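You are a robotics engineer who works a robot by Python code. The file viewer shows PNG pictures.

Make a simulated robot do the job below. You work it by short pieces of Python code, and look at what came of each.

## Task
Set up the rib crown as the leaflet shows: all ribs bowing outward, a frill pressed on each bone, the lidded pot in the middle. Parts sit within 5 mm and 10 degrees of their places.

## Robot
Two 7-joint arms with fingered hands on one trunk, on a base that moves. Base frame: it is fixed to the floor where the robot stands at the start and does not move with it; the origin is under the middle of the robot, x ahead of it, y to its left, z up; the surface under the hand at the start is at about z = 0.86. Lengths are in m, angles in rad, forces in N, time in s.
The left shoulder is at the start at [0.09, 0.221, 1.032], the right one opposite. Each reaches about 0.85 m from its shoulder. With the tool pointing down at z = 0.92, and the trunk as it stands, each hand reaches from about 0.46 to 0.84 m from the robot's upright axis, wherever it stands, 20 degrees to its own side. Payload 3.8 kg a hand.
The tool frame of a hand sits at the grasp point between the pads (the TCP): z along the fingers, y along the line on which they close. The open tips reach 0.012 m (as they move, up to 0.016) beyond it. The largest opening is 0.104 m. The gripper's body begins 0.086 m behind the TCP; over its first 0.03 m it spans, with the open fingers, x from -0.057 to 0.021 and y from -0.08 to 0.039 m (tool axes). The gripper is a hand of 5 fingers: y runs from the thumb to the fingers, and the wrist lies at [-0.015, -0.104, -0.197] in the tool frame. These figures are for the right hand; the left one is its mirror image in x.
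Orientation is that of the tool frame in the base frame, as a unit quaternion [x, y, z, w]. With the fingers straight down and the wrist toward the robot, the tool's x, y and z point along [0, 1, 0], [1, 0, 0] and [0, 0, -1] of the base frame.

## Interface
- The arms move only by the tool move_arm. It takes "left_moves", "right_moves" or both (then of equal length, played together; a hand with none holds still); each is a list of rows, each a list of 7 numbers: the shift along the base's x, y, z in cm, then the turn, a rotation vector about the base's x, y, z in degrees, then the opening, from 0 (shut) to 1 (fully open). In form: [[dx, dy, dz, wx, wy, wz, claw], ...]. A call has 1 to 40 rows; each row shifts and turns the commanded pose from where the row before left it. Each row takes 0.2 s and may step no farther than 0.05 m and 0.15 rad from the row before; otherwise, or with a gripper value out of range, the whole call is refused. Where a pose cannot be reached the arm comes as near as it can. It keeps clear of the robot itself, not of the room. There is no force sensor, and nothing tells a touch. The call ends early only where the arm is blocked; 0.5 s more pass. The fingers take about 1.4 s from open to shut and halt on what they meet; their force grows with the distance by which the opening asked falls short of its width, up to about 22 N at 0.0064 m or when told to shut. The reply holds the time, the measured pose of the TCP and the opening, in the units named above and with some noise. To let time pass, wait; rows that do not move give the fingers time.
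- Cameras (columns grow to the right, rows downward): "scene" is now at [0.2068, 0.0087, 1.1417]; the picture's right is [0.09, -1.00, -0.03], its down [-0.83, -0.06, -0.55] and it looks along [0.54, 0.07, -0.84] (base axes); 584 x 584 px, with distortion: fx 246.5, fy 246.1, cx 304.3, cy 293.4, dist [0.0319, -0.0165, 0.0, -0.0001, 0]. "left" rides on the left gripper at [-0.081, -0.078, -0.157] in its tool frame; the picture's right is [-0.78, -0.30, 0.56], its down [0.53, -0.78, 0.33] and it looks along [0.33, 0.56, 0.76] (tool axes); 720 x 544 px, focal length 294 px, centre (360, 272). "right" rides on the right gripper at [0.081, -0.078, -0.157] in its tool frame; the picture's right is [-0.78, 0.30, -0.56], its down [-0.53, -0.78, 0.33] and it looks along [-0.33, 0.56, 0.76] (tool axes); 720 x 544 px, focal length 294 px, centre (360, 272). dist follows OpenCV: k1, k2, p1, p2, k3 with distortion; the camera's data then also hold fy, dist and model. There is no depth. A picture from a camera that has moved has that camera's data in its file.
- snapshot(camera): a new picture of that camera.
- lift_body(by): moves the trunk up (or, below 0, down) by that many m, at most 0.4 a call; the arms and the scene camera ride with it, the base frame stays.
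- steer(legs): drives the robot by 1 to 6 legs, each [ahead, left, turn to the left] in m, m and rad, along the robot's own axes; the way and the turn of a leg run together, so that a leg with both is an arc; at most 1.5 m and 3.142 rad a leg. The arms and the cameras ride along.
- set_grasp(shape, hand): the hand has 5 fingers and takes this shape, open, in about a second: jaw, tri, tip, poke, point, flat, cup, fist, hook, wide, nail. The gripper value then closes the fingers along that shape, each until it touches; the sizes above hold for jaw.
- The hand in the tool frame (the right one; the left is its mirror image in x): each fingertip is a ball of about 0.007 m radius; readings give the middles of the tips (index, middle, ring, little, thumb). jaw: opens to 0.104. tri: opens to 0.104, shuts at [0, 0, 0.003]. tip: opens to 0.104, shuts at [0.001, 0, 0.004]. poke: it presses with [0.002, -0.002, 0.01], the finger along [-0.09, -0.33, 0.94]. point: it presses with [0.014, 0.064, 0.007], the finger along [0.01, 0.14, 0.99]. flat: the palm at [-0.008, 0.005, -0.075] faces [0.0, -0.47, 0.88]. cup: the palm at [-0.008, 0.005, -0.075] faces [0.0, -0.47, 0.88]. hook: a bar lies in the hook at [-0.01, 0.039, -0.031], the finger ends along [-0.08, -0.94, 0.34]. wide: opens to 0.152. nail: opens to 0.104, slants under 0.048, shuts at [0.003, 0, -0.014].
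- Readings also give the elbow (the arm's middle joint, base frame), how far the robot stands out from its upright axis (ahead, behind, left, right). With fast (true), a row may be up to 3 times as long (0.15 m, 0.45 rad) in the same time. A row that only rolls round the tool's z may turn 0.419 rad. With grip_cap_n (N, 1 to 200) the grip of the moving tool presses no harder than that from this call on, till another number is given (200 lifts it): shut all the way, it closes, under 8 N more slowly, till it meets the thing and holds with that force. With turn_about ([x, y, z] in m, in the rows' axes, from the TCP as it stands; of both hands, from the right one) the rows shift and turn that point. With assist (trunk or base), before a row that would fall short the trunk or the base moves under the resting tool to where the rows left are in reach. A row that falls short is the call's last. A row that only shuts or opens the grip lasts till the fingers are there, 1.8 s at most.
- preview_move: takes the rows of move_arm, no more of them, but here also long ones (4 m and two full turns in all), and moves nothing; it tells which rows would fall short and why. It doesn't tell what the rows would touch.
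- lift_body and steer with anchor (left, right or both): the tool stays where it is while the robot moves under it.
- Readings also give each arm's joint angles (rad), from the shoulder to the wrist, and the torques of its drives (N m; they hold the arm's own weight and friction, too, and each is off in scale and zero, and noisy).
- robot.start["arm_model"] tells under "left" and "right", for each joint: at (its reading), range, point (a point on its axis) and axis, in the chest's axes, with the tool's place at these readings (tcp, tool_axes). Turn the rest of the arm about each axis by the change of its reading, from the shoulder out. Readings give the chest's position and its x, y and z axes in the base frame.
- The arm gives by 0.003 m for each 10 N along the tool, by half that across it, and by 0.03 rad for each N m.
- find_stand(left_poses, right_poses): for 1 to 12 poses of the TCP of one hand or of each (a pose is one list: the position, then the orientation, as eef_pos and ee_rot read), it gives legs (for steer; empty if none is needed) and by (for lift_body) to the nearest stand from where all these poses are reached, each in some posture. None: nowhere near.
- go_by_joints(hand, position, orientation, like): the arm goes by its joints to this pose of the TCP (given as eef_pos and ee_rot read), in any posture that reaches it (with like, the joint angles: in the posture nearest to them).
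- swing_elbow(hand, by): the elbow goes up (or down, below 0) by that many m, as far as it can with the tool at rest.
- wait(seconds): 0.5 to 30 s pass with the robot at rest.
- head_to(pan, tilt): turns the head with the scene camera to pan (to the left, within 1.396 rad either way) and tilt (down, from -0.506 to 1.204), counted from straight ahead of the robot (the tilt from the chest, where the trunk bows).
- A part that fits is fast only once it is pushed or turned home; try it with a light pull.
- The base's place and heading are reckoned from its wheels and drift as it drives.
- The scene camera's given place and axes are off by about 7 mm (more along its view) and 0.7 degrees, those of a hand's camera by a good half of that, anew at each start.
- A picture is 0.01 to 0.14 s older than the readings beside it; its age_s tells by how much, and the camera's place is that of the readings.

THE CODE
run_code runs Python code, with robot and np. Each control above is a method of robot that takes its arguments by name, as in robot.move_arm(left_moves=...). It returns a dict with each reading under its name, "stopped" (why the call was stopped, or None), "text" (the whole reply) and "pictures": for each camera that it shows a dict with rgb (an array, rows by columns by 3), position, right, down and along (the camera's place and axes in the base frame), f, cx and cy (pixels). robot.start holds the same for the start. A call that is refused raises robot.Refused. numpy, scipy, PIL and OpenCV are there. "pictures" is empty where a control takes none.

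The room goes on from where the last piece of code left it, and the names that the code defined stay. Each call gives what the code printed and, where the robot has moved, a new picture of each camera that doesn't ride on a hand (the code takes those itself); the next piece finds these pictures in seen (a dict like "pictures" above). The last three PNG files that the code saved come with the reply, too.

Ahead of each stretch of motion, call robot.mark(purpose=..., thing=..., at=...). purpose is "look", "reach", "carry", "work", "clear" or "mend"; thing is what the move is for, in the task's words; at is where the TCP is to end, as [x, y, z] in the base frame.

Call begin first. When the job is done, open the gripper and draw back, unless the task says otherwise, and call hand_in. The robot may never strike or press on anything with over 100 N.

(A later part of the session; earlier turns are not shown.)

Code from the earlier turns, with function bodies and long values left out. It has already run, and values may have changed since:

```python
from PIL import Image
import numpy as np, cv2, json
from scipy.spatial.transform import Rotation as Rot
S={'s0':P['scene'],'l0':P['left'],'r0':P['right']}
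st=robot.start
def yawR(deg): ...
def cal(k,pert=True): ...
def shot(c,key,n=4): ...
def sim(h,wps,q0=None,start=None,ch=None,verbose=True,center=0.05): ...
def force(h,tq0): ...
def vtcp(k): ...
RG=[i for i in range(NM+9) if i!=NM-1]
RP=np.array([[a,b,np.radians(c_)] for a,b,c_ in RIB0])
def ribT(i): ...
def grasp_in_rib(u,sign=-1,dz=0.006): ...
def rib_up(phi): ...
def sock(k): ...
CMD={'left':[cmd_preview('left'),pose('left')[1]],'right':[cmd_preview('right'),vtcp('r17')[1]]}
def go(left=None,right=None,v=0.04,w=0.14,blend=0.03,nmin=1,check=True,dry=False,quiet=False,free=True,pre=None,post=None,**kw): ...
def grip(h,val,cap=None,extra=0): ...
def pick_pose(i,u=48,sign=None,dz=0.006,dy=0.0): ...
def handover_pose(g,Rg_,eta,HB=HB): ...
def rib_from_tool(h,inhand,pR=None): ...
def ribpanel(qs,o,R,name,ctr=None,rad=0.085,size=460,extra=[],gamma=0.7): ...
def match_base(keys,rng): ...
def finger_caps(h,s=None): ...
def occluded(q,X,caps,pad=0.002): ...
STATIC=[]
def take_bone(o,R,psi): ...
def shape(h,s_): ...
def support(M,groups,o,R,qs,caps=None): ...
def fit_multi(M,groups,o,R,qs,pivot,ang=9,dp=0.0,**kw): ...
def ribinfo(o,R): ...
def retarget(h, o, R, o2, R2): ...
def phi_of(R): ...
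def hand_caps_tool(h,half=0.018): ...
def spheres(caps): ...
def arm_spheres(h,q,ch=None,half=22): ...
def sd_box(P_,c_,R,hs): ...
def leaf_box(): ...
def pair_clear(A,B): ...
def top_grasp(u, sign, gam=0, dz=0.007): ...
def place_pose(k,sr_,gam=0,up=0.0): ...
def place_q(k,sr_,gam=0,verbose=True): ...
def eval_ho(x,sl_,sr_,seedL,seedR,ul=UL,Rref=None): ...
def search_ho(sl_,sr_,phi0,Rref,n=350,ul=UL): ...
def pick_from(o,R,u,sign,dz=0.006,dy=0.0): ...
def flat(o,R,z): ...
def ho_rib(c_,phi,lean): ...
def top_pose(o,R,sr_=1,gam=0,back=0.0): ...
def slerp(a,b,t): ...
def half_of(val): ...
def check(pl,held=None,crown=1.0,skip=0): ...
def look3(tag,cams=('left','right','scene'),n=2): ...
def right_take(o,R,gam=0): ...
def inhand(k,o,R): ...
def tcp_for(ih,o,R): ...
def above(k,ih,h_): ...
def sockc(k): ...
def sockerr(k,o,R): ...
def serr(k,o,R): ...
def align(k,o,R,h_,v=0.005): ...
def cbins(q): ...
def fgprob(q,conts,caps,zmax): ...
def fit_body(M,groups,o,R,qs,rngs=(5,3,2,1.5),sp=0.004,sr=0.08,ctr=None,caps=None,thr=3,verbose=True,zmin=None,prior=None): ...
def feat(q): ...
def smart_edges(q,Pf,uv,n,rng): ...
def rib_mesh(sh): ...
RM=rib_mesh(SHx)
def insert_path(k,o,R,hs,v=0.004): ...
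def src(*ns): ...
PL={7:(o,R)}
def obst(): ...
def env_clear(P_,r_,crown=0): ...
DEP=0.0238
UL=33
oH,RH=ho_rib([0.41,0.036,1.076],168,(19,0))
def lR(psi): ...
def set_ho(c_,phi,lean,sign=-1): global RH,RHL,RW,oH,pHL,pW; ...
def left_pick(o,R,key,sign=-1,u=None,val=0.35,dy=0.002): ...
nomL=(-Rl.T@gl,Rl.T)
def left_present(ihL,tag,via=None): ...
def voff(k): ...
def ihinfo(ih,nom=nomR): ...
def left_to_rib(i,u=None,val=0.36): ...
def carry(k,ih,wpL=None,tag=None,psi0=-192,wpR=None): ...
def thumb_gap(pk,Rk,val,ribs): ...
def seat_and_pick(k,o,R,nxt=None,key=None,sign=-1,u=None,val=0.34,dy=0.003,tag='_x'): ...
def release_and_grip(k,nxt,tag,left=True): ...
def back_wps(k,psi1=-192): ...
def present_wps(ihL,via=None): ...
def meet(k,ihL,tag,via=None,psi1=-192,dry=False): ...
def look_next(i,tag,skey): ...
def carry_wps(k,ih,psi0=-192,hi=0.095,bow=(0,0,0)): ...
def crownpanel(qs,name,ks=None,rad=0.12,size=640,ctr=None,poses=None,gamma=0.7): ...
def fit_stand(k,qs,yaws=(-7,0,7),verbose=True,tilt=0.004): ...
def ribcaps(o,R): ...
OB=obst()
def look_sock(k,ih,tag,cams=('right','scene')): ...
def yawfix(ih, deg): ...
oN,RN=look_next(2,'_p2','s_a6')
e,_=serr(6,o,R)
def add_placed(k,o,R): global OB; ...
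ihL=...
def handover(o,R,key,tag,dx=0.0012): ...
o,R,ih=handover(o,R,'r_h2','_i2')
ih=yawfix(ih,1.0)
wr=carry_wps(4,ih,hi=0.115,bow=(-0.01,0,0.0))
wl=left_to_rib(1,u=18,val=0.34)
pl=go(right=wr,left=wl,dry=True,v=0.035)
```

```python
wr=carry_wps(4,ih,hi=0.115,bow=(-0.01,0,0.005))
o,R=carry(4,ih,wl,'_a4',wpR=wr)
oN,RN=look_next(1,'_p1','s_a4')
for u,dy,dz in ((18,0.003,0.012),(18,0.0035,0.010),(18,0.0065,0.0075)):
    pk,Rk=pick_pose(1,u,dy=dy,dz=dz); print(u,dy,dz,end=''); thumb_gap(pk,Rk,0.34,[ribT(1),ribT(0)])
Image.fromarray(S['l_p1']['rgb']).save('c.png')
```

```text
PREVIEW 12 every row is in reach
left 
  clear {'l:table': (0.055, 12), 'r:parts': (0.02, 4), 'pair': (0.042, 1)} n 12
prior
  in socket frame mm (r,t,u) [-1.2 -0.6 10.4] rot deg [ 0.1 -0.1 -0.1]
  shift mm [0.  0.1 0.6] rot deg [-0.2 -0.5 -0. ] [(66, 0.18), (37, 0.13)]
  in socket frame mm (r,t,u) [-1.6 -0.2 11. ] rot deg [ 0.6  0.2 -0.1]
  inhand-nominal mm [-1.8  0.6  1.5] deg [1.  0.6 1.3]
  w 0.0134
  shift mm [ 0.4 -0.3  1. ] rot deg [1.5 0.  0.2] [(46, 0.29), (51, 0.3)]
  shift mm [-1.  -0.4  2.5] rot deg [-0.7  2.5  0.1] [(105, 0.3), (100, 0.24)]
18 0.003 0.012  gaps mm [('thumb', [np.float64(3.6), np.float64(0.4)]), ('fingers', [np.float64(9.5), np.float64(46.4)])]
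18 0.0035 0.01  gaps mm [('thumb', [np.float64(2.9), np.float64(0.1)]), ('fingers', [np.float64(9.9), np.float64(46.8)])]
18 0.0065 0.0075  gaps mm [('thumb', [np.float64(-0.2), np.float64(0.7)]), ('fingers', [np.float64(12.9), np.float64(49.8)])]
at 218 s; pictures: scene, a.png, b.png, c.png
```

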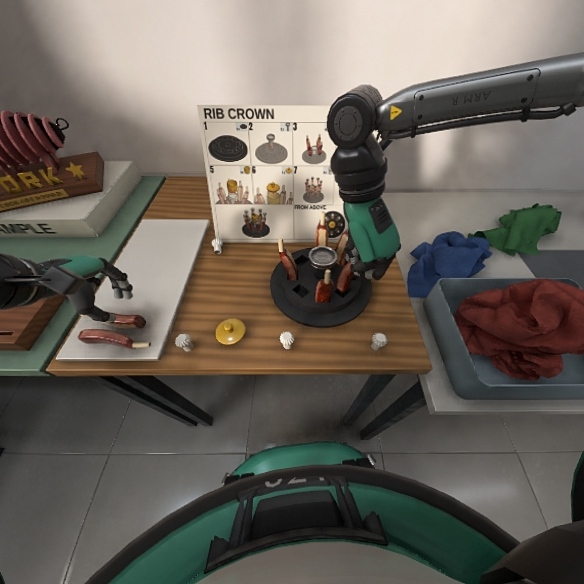

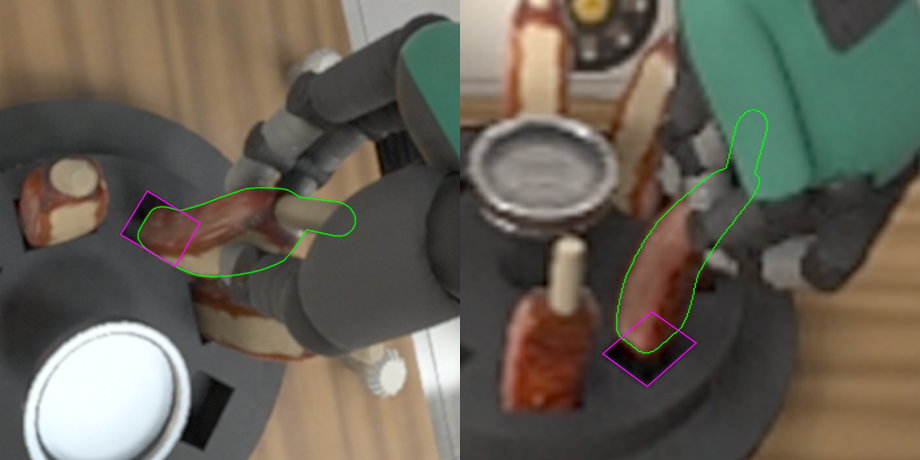

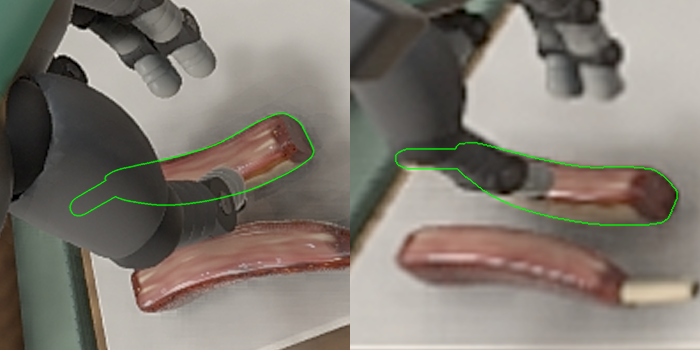

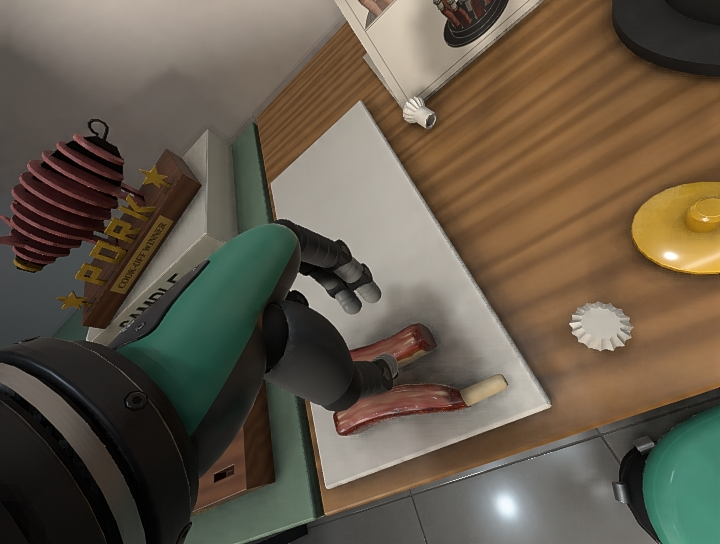

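```python
def seat(k,o,R,wl=None,tag='_x',vl=0.009):
    so,Rs_=sock(k); wp=[(*retarget('right',o,R,so+[0,0,h_],Rs_),0) for h_ in (0.005,-DEP-0.0012)]
    robot.mark(purpose='carry',thing='rib into its socket'+(' (left hand goes down round the next rib)' if wl else ''),at=wp[-1][0].tolist())
    t0=np.array(st['right_joint torques'])
    go(right=wp,left=wl,v={'right':0.0065,'left':vl},w=0.05,blend=0.003,check=False,free=['left'])
    F_=force('right',t0); print('  force',F_.round(1))
    qs=look3(tag,cams=('right','scene'),n=1); o2,R2=rib_from_tool('right',ih,vtcp('r'+tag)); sockerr(k,o2,R2)
    ribpanel(qs,o2,R2,'a.png',extra=[sockc(k)]); return o2,R2
ih=inhand('r_a4',o,R); off=voff('l_p1')
wl=[]
for dy,dz in ((0.0035,0.035),(0.0035,0.013),(0.006,0.0075)):
    pk,Rk=pick_pose(1,18,dy=dy,dz=dz); wl.append((pk-off,Rk,0.34))
tl=np.array(st['left_joint torques'])
o,R=seat(4,o,R,wl,'_s4'); print('left force',force('left',tl).round(1),st['left_fingertips'])
shot('left','l_s4',1); ql=cal('l_s4'); crownpanel([ql,cal('s_s4')],'b.png',rad=0.09,size=560,ctr=pk,poses={1:ribT(1),0:ribT(0)});
```

```text
left n 7 err mm [-0.3  0.5  0.2] deg [-0.1 -0.1 -0.1] w 0.034 q [-0.26  1.12  0.14  2.29  0.78 -1.11  0.54]
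right n 7 err mm [ 1.8 -0.5 -0.7] deg [ 0.2 -0.1 -0.2] w 0.0133 q [ 2.04  0.63 -2.06  1.85 -1.22  1.53  0.38]
  force [0.6 1.1 0.5]
  in socket frame mm (r,t,u) [ -0.1   1.  -24. ] rot deg [-0.2  0.1 -0.1]
left force [-0.7  0.8  0.2] [[-0.0083, 0.0236, 0.0044], [0.0092, 0.0258, 0.0041], [0.0245, -0.0066, -0.0545], [0.0366, -0.0089, -0.062], [-0.0002, -0.0249, 0.0032]]
at 220 s; pictures: scene, a.png, b.png
```

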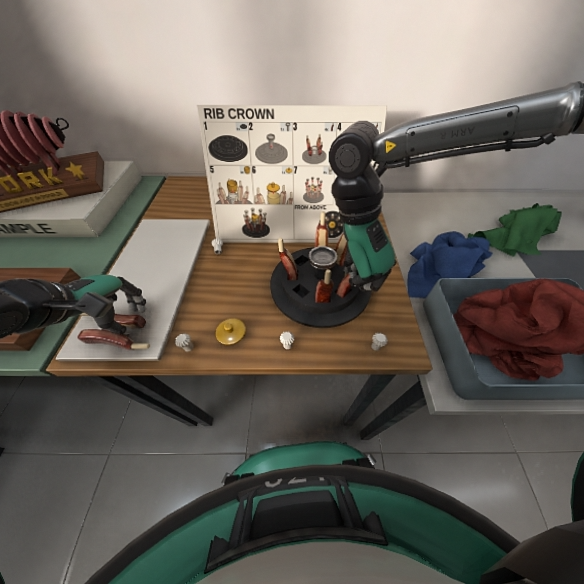

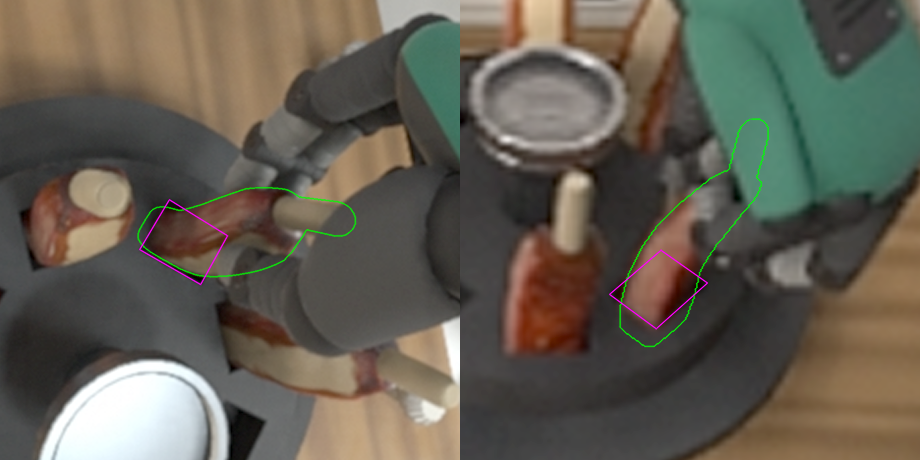

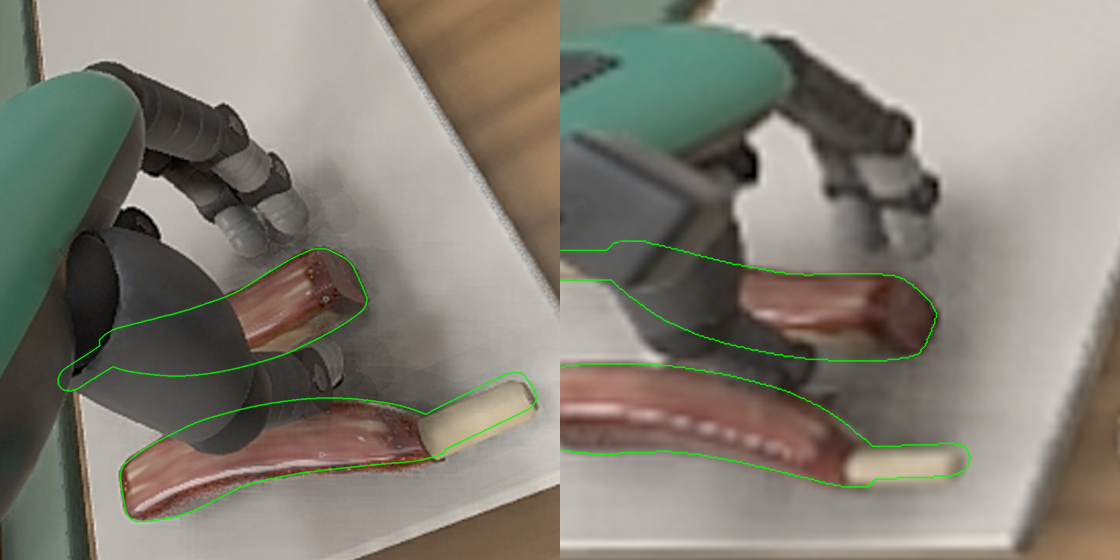

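```python
ihL=release_and_grip(4,ribT(1),'_r4')
gl,Rl=grasp_in_rib(18,1); nomF=(-Rl.T@gl,Rl.T); print(((ihL[0]+ihL[1]@[0,0,0.018]-nomF[0]-nomF[1]@[0,0,0.018])*1000).round(1),np.degrees(Rot.from_matrix(ihL[1]@nomF[1].T).as_rotvec()).round(1))
add_placed(4,*fit_stand(4,[cal('r_r4'),cal('s_r4')])); fit_stand(5,[cal('r_r4'),cal('r_a4')]);fit_stand(3,[cal('r_r4'),cal('r_a4'),cal('s_a4')])
p0,Ra=CMD['left']
for c_,phi,lean in (([0.43,0.04,1.10],-125,(10,0)),([0.43,0.04,1.07],-125,(10,0)),([0.43,0.04,1.07],-110,(5,0)),([0.42,0.05,1.07],-130,(5,0))):
    set_ho(c_,phi,lean); pH,RHl=tcp_for(ihL,oH,RH); print('---',c_,phi,lean,pH.round(3),RHl.as_matrix()[:,2].round(2))
    via=[(np.array([0.37,0.22,1.0]),yawR(-60),0),(np.array([0.40,0.15,1.03]),slerp(yawR(-90),RHl,0.4),0)]
    wl=present_wps(ihL,via); q2,_,_,_=sim('left',wl); wr=back_wps(4,phi); q3,_,_,_=sim('right',wr+[(*top_pose(oH,RH,1),0.46)])
    A=arm_spheres('left',q2,half=half_of(0.2));B=arm_spheres('right',q3,half=half_of(0.46)); print('pair',round(pair_clear(A,B),3),{k:round(v,3) for k,v in env_clear(*A).items()})
    meet(4,ihL,'',via,phi,dry=True)
```

```text
w 0.0125 0.0475 222.0
  shift mm [ 0.6 -0.6 -0.9] rot deg [-0.7 -0.   0.9] [(67, 0.3), (14, 0.27)]
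  in socket frame mm (r,t,u) [  0.3   1.3 -24.8] rot deg [ 0.6 -0.4  0.9]
  shift mm [ 4.8 -1.2  0.2] rot deg [ 1.8 -0.1 -2.7] [(29, 0.2), (30, 0.19)]
[-0.1 -2.6  3.4] [0.3 2.  2.7]
4  in socket frame mm (r,t,u) [  0.3   1.3 -23.9] rot deg [ 0.1 -0.6  1.5]
5  in socket frame mm (r,t,u) [ -0.7  -0.3 -23.8] rot deg [-0.1  0.2  0.6]
3  in socket frame mm (r,t,u) [ -0.9  -0.3 -23.9] rot deg [ 0.  -0.5  5.6]
--- [0.43, 0.04, 1.1] -125 (10, 0) [0.424 0.054 1.06 ] [ 0.82 -0.56 -0.13]
left n 23 worst 0.0 minmargin 0.2 q [ 0.42  0.61 -0.18  1.92  1.74 -1.05 -2.43] elbow [0.04 0.35 0.98]
right n 11 worst 0.0 minmargin 0.14 q [ 2.1  -0.13 -1.9   0.75 -0.93  1.81 -0.17] elbow [ 0.18 -0.19  1.31]
pair 0.023 {'table': 0.106, 'leaflet': 0.179, 'lefttable': 0.135, 'parts': 0.088}
PREVIEW 24 every row is in reach
left 
  clear {'l:lefttable': (0.055, 3), 'r:parts': (0.003, 3), 'pair': (0.023, 24)} n 24
--- [0.43, 0.04, 1.07] -125 (10, 0) [0.424 0.054 1.03 ] [ 0.82 -0.56 -0.13]
left n 23 worst 0.0 minmargin 0.2 q [ 0.37  0.58 -0.18  1.89  1.74 -1.05 -2.51] elbow [0.03 0.35 0.97]
right n 10 worst 0.0 minmargin 0.19 q [ 2.05 -0.1  -1.89  0.82 -0.97  1.75 -0.13] elbow [ 0.19 -0.2   1.3 ]
pair 0.023 {'table': 0.076, 'leaflet': 0.164, 'lefttable': 0.132, 'parts': 0.073}
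PREVIEW 24 every row is in reach
left 
  clear {'l:lefttable': (0.055, 3), 'r:parts': (0.002, 3), 'pair': (0.023, 24)} n 24
--- [0.43, 0.04, 1.07] -110 (5, 0) [0.422 0.049 1.029] [ 0.94 -0.34 -0.07]
left n 22 worst 0.0 minmargin 0.2 q [ 0.23  0.69 -0.28  2.07  1.57 -0.59 -2.33] elbow [-0.    0.37  0.97]
right n 10 worst 0.0 minmargin 0.15 q [ 2.07 -0.16 -1.93  0.78 -1.05  1.79 -0.39] elbow [ 0.19 -0.18  1.3 ]
pair 0.023 {'table': 0.057, 'leaflet': 0.167, 'lefttable': 0.151, 'parts': 0.046}
PREVIEW 23 every row is in reach
left 
  clear {'l:table': (0.049, 21), 'l:lefttable': (0.056, 3), 'l:parts': (0.046, 23), 'r:parts': (0.004, 3), 'pair': (0.023, 23)} n 23
--- [0.42, 0.05, 1.07] -130 (5, 0) [0.414 0.062 1.029] [ 0.76 -0.64 -0.09]
left n 23 worst 0.0 minmargin 0.2 q [ 0.34  0.48 -0.08  1.82  1.82 -1.21 -2.6 ] elbow [0.03 0.32 0.95]
right n 11 worst 0.0 minmargin 0.13 q [ 2.06 -0.2  -1.93  0.72 -0.95  1.82 -0.04] elbow [ 0.18 -0.17  1.29]
pair 0.023 {'table': 0.06, 'leaflet': 0.171, 'lefttable': 0.126, 'parts': 0.079}
PREVIEW 24 every row is in reach
left 
  clear {'l:table': (0.052, 22), 'l:lefttable': (0.056, 3), 'r:parts': (0.003, 3), 'pair': (0.023, 24)} n 24
at 222 s; pictures: scene, a.png
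```

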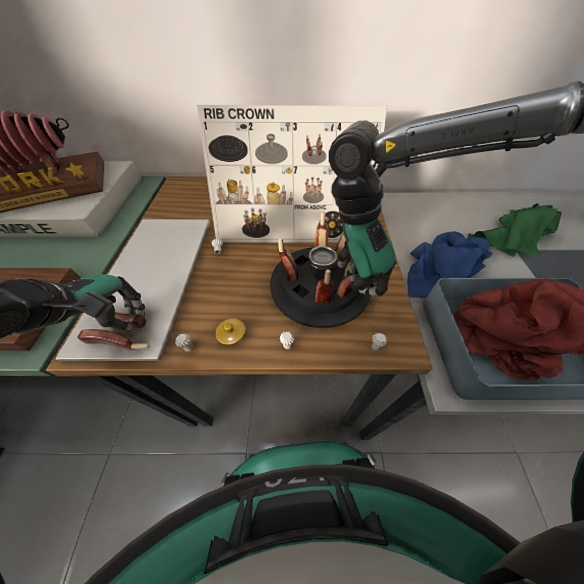

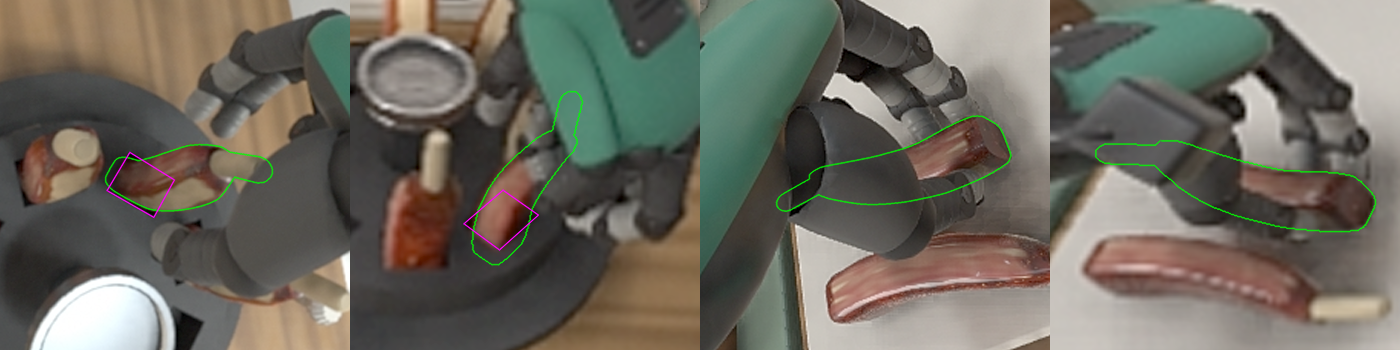

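```python
set_ho([0.43,0.04,1.085],-125,(10,0)); pH,RHl=tcp_for(ihL,oH,RH)
via=[(np.array([0.37,0.22,1.0]),yawR(-60),0),(np.array([0.40,0.15,1.035]),slerp(yawR(-90),RHl,0.4),0)]
o,R=meet(4,ihL,'_h1',via,-125)
```

```text
PREVIEW 24 every row is in reach
left 
  clear {'l:lefttable': (0.055, 3), 'r:parts': (0.003, 3), 'pair': (0.023, 24)} n 24
  shift mm [1.6 1.  0.8] rot deg [-0.7  1.9 -0.3] [(32, 0.31), (81, 0.4), (79, 0.2)]
  w 0.0126 off [-1.6 -1.1 -0.5] [-0.7  1.7 -0.1]
at 227 s; pictures: scene, b.png
```

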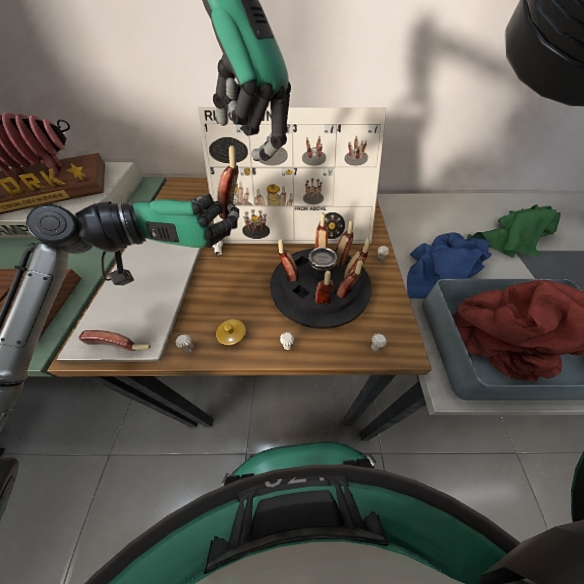

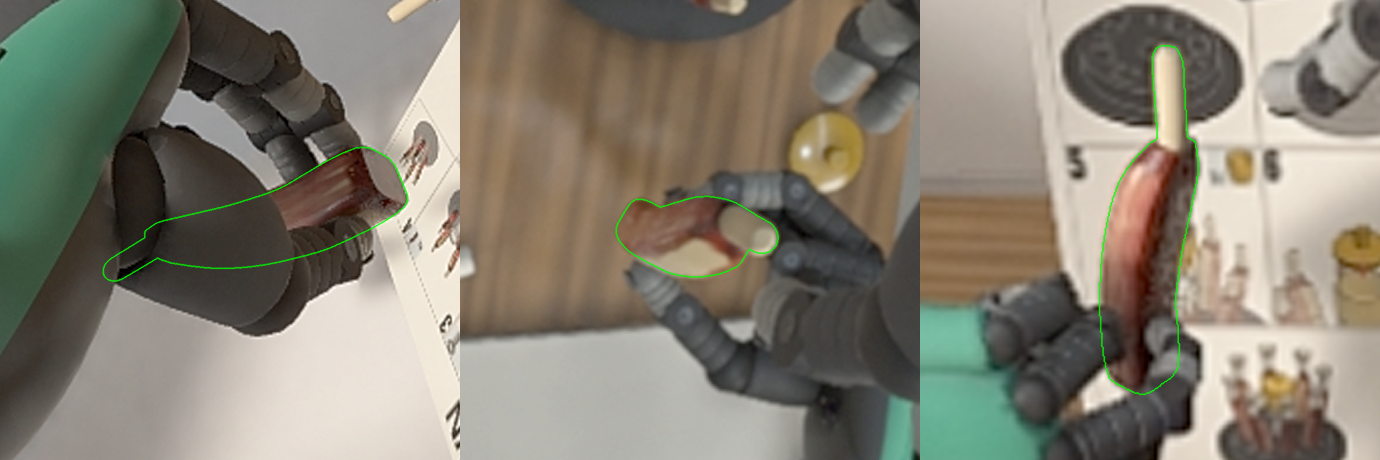

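```python
o,R,ih=handover(o,R,'r_h1','_i1',dx=0.0007)
o0,R0_=fit_body(RM,RG,*ribT(0),[cal('s_h1'),cal('l_r4')],sp=0.003,sr=0.05); RP[0]=[o0[0],o0[1],np.arctan2(R0_[1,2],R0_[0,2])]
wr=carry_wps(0,ih,psi0=-125,hi=0.115)
p0,Ra=CMD['left']; pk,Rk=pick_pose(0,UL,dy=0.001)
wl=[(np.array([0.36,0.17,1.04]),slerp(Ra,yawR(-90),0.6),0.4),(np.array([0.32,0.26,1.0]),yawR(-55),0.36),(pk+[0,0,0.08],Rk,0.36),(pk+[0,0,0.05],Rk,0.36)]
pl=go(right=wr,left=wl,dry=True,v=0.035); check(pl,held={'right':ih},crown=0); q,_,_,_=sim('right',wr+[(*above(0,ih,-0.025),0)]); print(env_clear(*arm_spheres('right',q))); q,_,_,_=sim('left',wl+[(pk,Rk,0.34)]); print(env_clear(*arm_spheres('left',q)))
print(robot.preview_move(left_moves=pl['left'][0]+[[0,0,-5,0,0,0,0.36]],right_moves=pl['right'][0]+[[0,0,-3.7,0,0,0,0]])['text'][:300])
```

```text
right n 8 err mm [ 2.1  0.3 -0.4] deg [-0.  -0.  -0.1] w 0.0475 q [ 2.01 -0.13 -1.79  0.72 -1.06  1.86 -0.15]
right grip 0 w 0.0128 tips [[0.0086, 0.0108, 0.0037], [-0.0092, 0.012, 0.0035], [-0.0005, -0.0174, 0.0034]] None
left grip 0.45 w 0.047 tips [[-0.0082, 0.0308, 0.0042], [0.0086, 0.0304, 0.0038], [0.0004, -0.0311, 0.0031]] None
  shift mm [-0.2  1.1 -0.9] rot deg [ 0.3 -0.3 -2.2] [(53, 0.22), (61, 0.41), (47, 0.19)]
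  inhand-nominal mm [-3.4 -1.1  2.1] deg [0.7 1.  1.6]
  w 0.0121
  shift mm [-0.7  0.5  0.4] rot deg [ 0.3  1.3 -1.2] [(107, 0.16), (111, 0.33)]
PREVIEW 25 every row is in reach
left 
  clear {'l:table': (0.055, 25), 'r:table': (0.03, 25), 'r:parts': (0.019, 25), 'pair': (0.03, 1)} n 25
right n 24 worst 0.0 minmargin 0.08 q [ 1.71  0.42 -1.7   1.37 -1.59  1.17 -2.88] elbow [ 0.19 -0.35  1.21]
{'table': 0.06291912111977233, 'leaflet': 0.08374143407841267, 'lefttable': 0.42111471025301467, 'parts': 0.018432017902034546}
left n 22 worst 0.0 minmargin 0.19 q [-0.47  0.9   0.46  2.27  0.93 -1.13  0.13] elbow [-0.13  0.43  1.04]
{'table': 0.004679670790458897, 'leaflet': 0.28376683196619634, 'lefttable': 0.05672320255326147, 'parts': 0.13652940401155436}
every row is in reach
left fingertips at the last pose, as now bent (base frame): [[0.312, 0.298, 0.888], [0.314, 0.314, 0.888], [0.282, 0.338, 0.948], [0.282, 0.35, 0.954], [0.253, 0.319, 0.889]]
right fingertips at the last pose, as now bent (base frame): [[0.433, -0.062, 0.947], [0.444, -0.076, 0
at 234 s; pictures: scene, a.png
```

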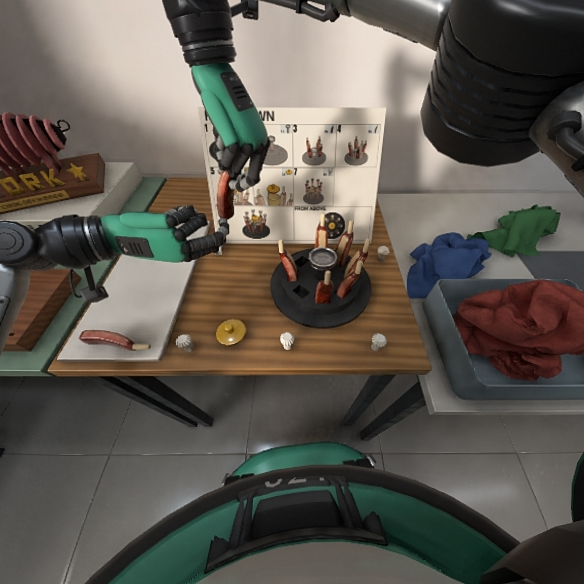

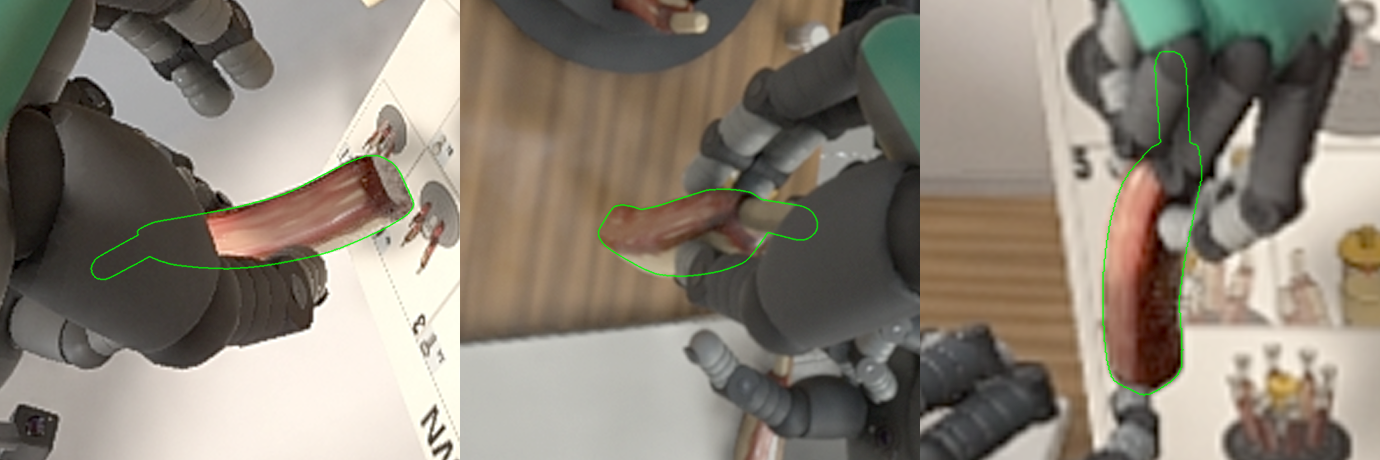

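```python
o,R=carry(0,ih,wl,'_a0',wpR=wr)
oN,RN=look_next(0,'_p0','s_a0'); print(st['right_joint angles'])
```

```text
PREVIEW 24 every row is in reach
left 
  clear {'l:table': (0.055, 24), 'r:parts': (0.021, 24), 'pair': (0.03, 1)} n 24
prior
  in socket frame mm (r,t,u) [-0.5  0.2 11.9] rot deg [ 0.   0.1 -0.3]
  shift mm [-2.2  1.4  2.8] rot deg [ 0.6 -1.3 -0. ] [(71, 0.16), (58, 0.19)]
  in socket frame mm (r,t,u) [ 0.3  2.3 14.5] rot deg [-0.2 -1.4 -0.3]
  inhand-nominal mm [-0.8 -3.1 -0.2] deg [-0.7  0.7  1.7]
  w 0.0101
  shift mm [-0.6  0.3  0. ] rot deg [ 0.5  0.9 -0. ] [(95, 0.23), (97, 0.52)]
[1.74, 0.426, -1.641, 1.384, -1.578, 1.251, -2.88]
at 240 s; pictures: scene, a.png, b.png
```

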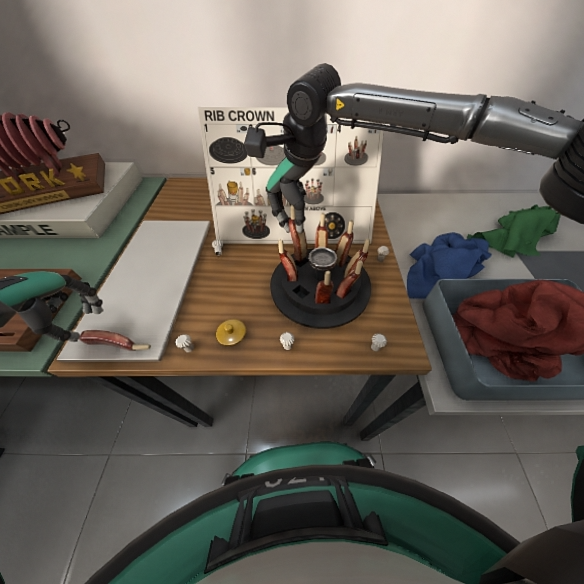

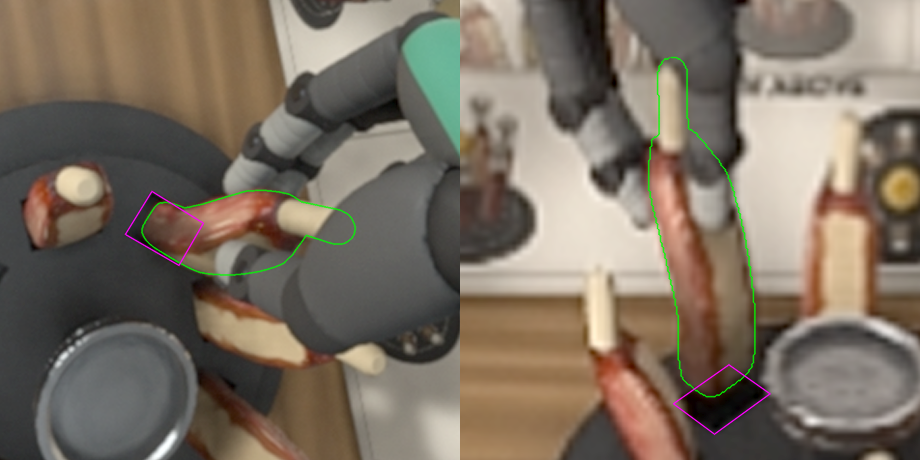

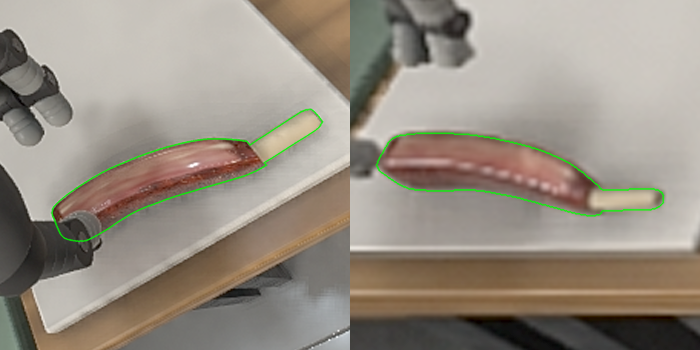

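```python
op,Rp=rib_from_tool('right',ih,vtcp('r_a0')); o=0.65*o+0.35*op; R=slerp(Rot.from_matrix(Rp),Rot.from_matrix(R),0.65).as_matrix()
ih=inhand('r_a0',o,R)
o,R=seat_and_pick(0,o,R,(oN,RN),'l_p0',val=0.36,dy=0.0005,tag='_s0')
e,_=serr(0,o,R)
if e[2]<-22.0:
    ihL=release_and_grip(0,(oN,RN),'_r0'); ihinfo(ihL,nomL)
    fit_stand(0,[cal('r_r0')]); add_placed(0,*fit_stand(0,[cal('r_r0'),cal('s_r0')])); fit_stand(1,[cal('r_r0'),cal('r_a0'),cal('s_r0')]); fit_stand(7,[cal('r_r0'),cal('r_a0'),cal('s_r0')])
```

```text
left n 8 err mm [-0.5  0.3 -0.8] deg [0. 0. 0.] w 0.0382 q [-0.48  0.89  0.48  2.27  0.94 -1.14  0.11]
right n 8 err mm [-0.8 -0.8  1.7] deg [ 0.1 -0.2 -0.1] w 0.0102 q [ 1.7   0.41 -1.69  1.36 -1.59  1.19 -2.89]
  force [0.6 0.6 3.9]
  in socket frame mm (r,t,u) [ -0.2   0.6 -23.5] rot deg [-0.2 -0.3  0.2]
  w 0.0144 0.0477 243.7
  shift mm [-0.3 -0.1  0.5] rot deg [ 0.2 -0.6  0.5] [(72, 0.22), (33, 0.18)]
  in socket frame mm (r,t,u) [  0.4  -0.1 -23.4] rot deg [-0.1 -0.6  0.5]
  shift mm [-0.2 -0.9  0.3] rot deg [0.4 2.1 0.6] [(87, 0.27), (84, 0.59)]
  inhand-nominal mm [-1.7  0.2  0.5] deg [ 3.1  0.3 -0.6]
0  in socket frame mm (r,t,u) [  0.3  -0.2 -23.9] rot deg [ 0.  -0.5  0.3]
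0  in socket frame mm (r,t,u) [  0.3  -0.1 -23.9] rot deg [ 0.1 -0.5  0.2]
1  in socket frame mm (r,t,u) [ -1.    0.7 -23.9] rot deg [0.3 0.2 1.6]
7  in socket frame mm (r,t,u) [ -0.9  -1.3 -23.9] rot deg [ 0.  -0.4 -0.5]
at 244 s; pictures: scene, a.png
```

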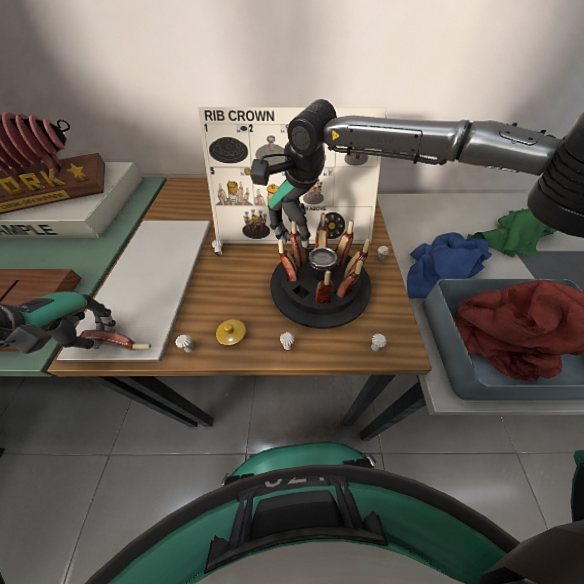

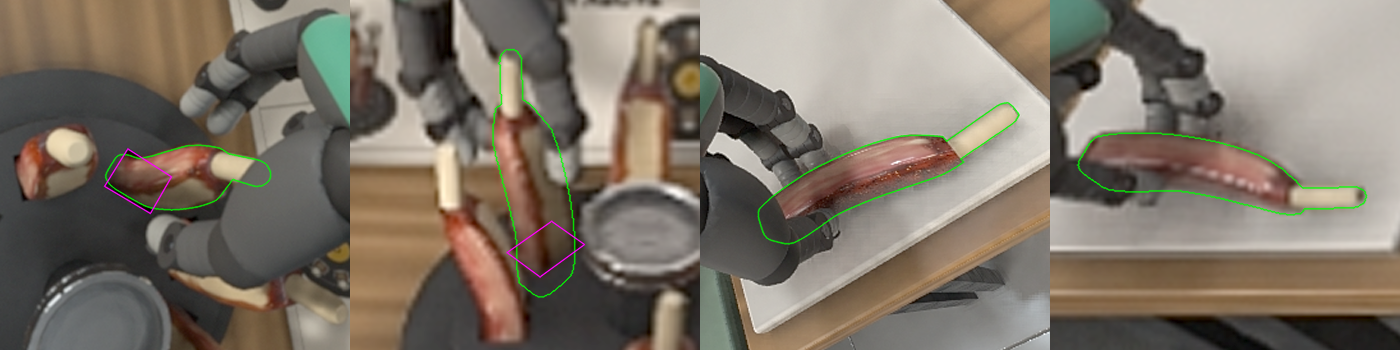

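```python
set_ho([0.41,0.03,1.05],168,(15,0))
o,R=meet(0,ihL,'_h0')
```

```text
PREVIEW 33 every row is in reach
left 
  clear {'l:table': (0.034, 3), 'l:parts': (0.059, 3), 'r:parts': (0.025, 3), 'pair': (0.023, 33)} n 33
  shift mm [-0.2 -1.2  0.6] rot deg [0.8 0.1 0.8] [(80, 0.14), (65, 0.44), (59, 0.32)]
  w 0.0143 off [ 1.5  1.3 -1.1] [ 1.1 -0.   0.8]
at 251 s; pictures: scene, b.png
```

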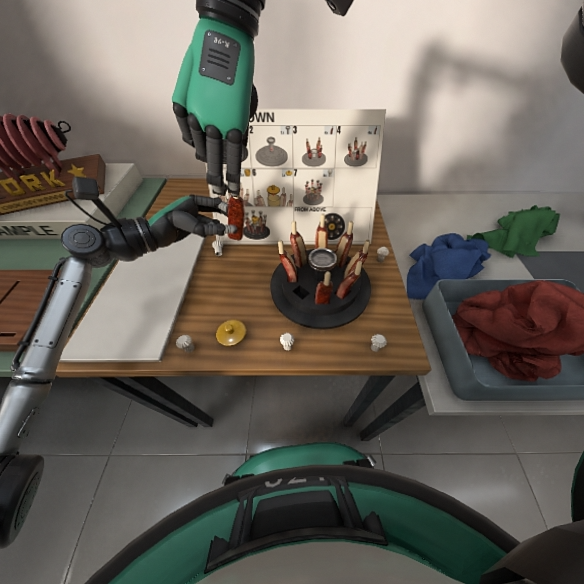

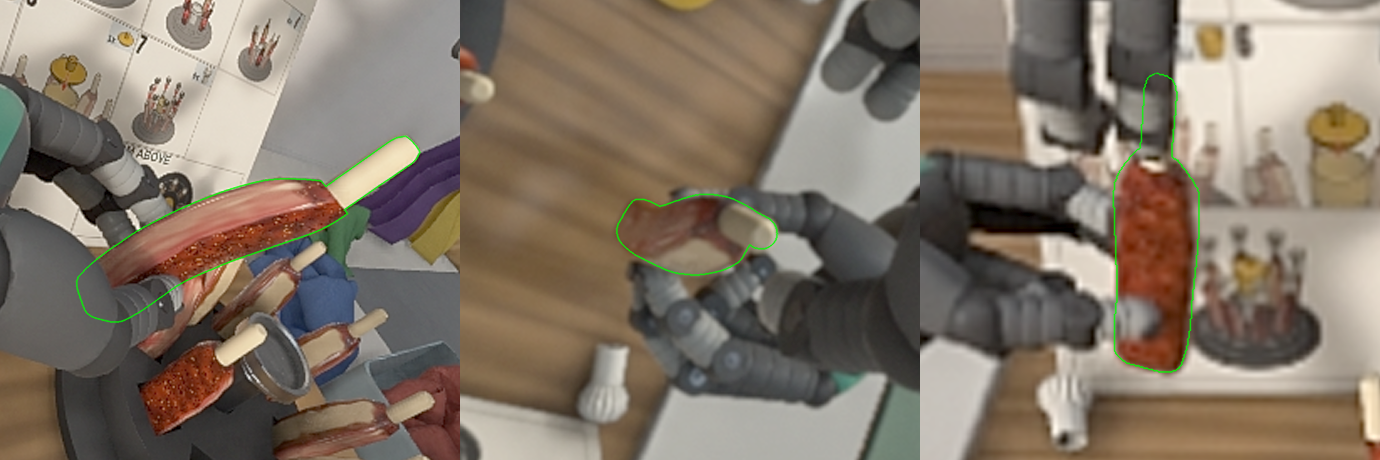

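```python
o,R,ih=handover(o,R,'r_h0','_i0',dx=0.0008)
wr=carry_wps(2,ih,hi=0.10,bow=(-0.03,0.008,0.0))
pl=go(right=wr,dry=True,v=0.035); check(pl,held={'right':ih},crown=0); q,_,_,_=sim('right',wr+[(*above(2,ih,-0.025),0)]); print(env_clear(*arm_spheres('right',q)))
```

```text
right n 8 err mm [-1.4 -0.7  0.2] deg [-0.1  0.   0.1] w 0.0469 q [ 1.99  0.1  -1.84  1.04 -0.72  1.49  0.99]
right grip 0 w 0.0125 tips [[0.0091, 0.011, 0.0038], [-0.0084, 0.0121, 0.0042], [-0.0001, -0.0161, 0.0029]] None
left grip 0.45 w 0.047 tips [[-0.0084, 0.03, 0.0041], [0.0087, 0.0302, 0.004], [0.0006, -0.0322, 0.0031]] None
  shift mm [-0.1  0.6 -1. ] rot deg [-0.4  0.  -1.2] [(51, 0.27), (66, 0.26), (34, 0.17)]
  inhand-nominal mm [-0.8 -1.1  1.8] deg [0.5 0.8 1.1]
  w 0.0119
PREVIEW 9 every row is in reach
right 
  clear {'r:table': (0.03, 9), 'r:parts': (0.017, 9), 'pair': (0.033, 1)} n 9
right n 9 worst 0.0 minmargin 0.56 q [ 1.92  0.42 -1.95  1.64 -1.04  1.17  1.9 ] elbow [ 0.19 -0.35  1.26]
{'table': 0.06257312474937787, 'leaflet': 0.19654646590353386, 'lefttable': 0.4065602372521692, 'parts': 0.018545236589304882}
at 257 s; pictures: scene, a.png
```

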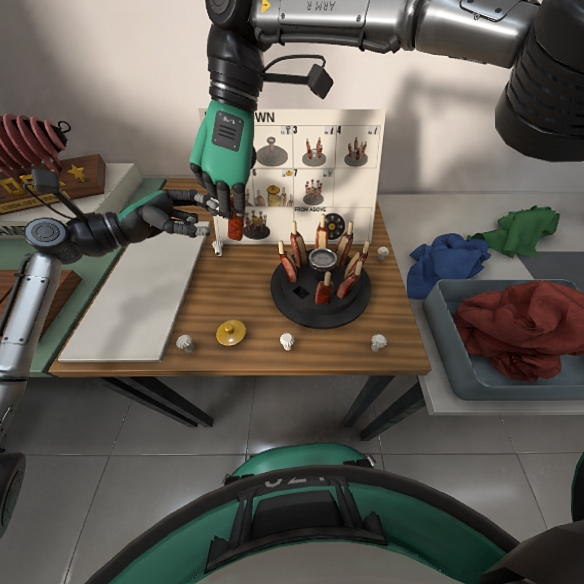

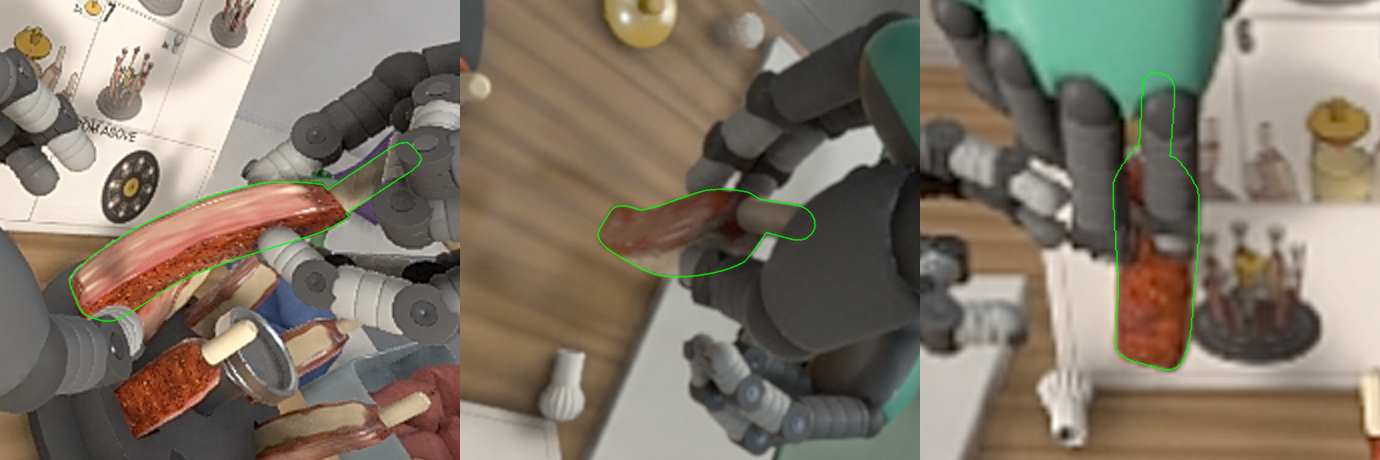

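```python
o,R=carry(2,ih,None,'_a2',wpR=wr)
o,R=look_sock(2,inhand('r_a2',o,R),'_a2b',cams=('left','right','scene'))
```

```text
PREVIEW 8 every row is in reach
right 
  clear {'r:parts': (0.021, 8), 'pair': (0.032, 1)} n 8
prior
  in socket frame mm (r,t,u) [ 0.3  0.1 11.1] rot deg [-0.  -0.2  0.4]
  shift mm [ 0.2 -0.1  0.1] rot deg [ 1.3 -1.7 -0. ] [(66, 0.31), (55, 0.19)]
  in socket frame mm (r,t,u) [ 0.1 -2.5 11.2] rot deg [-2.1 -0.2  0.4]
  inhand-nominal mm [-0.5 -1.4  1.8] deg [ 0.5 -1.2  1.8]
  w 0.0118
prior
  in socket frame mm (r,t,u) [ 0.1 -2.5 11.2] rot deg [-2.1 -0.2  0.4]
  shift mm [ 0.3  0.  -0.4] rot deg [ 0.  -0.2 -0.1] [(60, 0.34), (74, 0.41), (58, 0.21)]
  in socket frame mm (r,t,u) [-0.2 -2.9 10.8] rot deg [-2.3 -0.1  0.3]
  inhand-nominal mm [-0.7 -1.3  2.3] deg [ 0.7 -1.3  1.9]
  w 0.0118
at 260 s; pictures: scene, a.png
```

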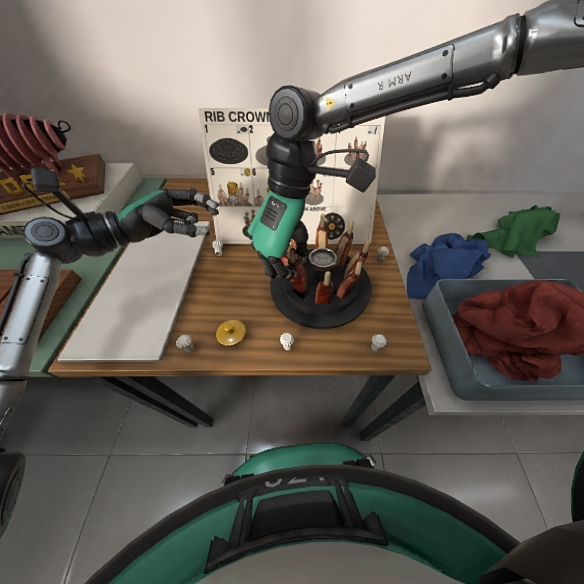

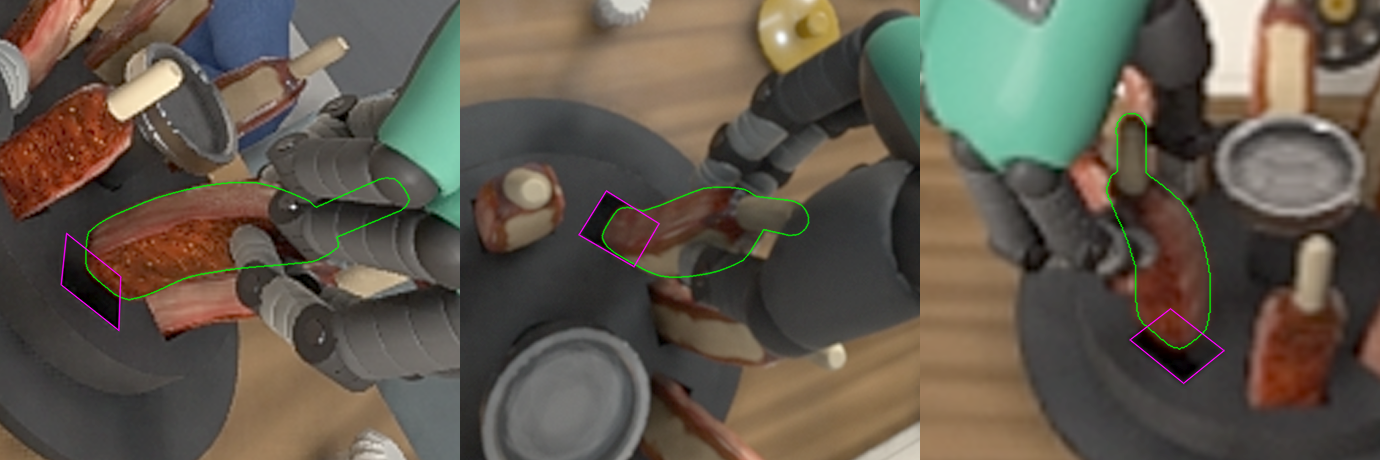

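```python
ih=inhand('r_a2b',o,R)
o,R=seat(2,o,R,None,'_s2')
e,_=serr(2,o,R)
if e[2]<-22.0:
    release_and_grip(2,None,'_r2',left=False)
    qs=look3('_r2b',n=4)
    add_placed(2,*fit_stand(2,qs))
    fit_stand(3,qs+[cal('r_a2'),cal('r_r4'),cal('l_h0'),cal('s_h0')],verbose=2); fit_stand(3,[qs[1]],verbose=2)
    crownpanel([qs[1],cal('r_a2')],'b.png',rad=0.035,size=600,ctr=sock(3)[0]+[-0.01,0,0.05],ks=[3])
```

```text
right n 7 err mm [ 0.5 -0.2 -0.4] deg [-0.1 -0.3 -0. ] w 0.0117 q [ 2.08  0.32 -2.15  1.61 -0.83  1.08  1.81]
  force [ 0.2  0.3 -0. ]
  in socket frame mm (r,t,u) [ -1.4   0.1 -24. ] rot deg [-0.2  0.1 -0.3]
  w 0.047 0.0467 263.8
  shift mm [ 0.3 -1.8  0.7] rot deg [ 1.1  0.4 -3.8] [(76, 0.27), (42, 0.35)]
  in socket frame mm (r,t,u) [ -0.3   1.2 -23.3] rot deg [-0.3 -1.1 -3.8]
2  in socket frame mm (r,t,u) [ -0.4   1.2 -23.9] rot deg [-0.3 -1.  -4.2]
     -7 0.44 [ -1.9   1.2 -23.6] [ 0.5 -0.   4.6]
     0 0.44 [ -1.9   1.  -23.6] [ 0.7 -0.   6. ]
     7 0.44 [ -1.9   0.9 -23.7] [0.8 0.  6.9]
3  in socket frame mm (r,t,u) [ -1.9   0.9 -23.7] rot deg [0.8 0.  6.9]
     -7 0.51 [ -1.9   2.  -23.9] [ 1.1 -0.   4.7]
     0 0.52 [ -1.9   2.  -23.9] [ 1.1 -0.   4.3]
     7 0.51 [ -2.1   1.9 -23.9] [1.1 0.1 4.7]
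3  in socket frame mm (r,t,u) [ -1.9   2.  -23.9] rot deg [ 1.1 -0.   4.3]
at 264 s; pictures: scene, a.png, b.png
```

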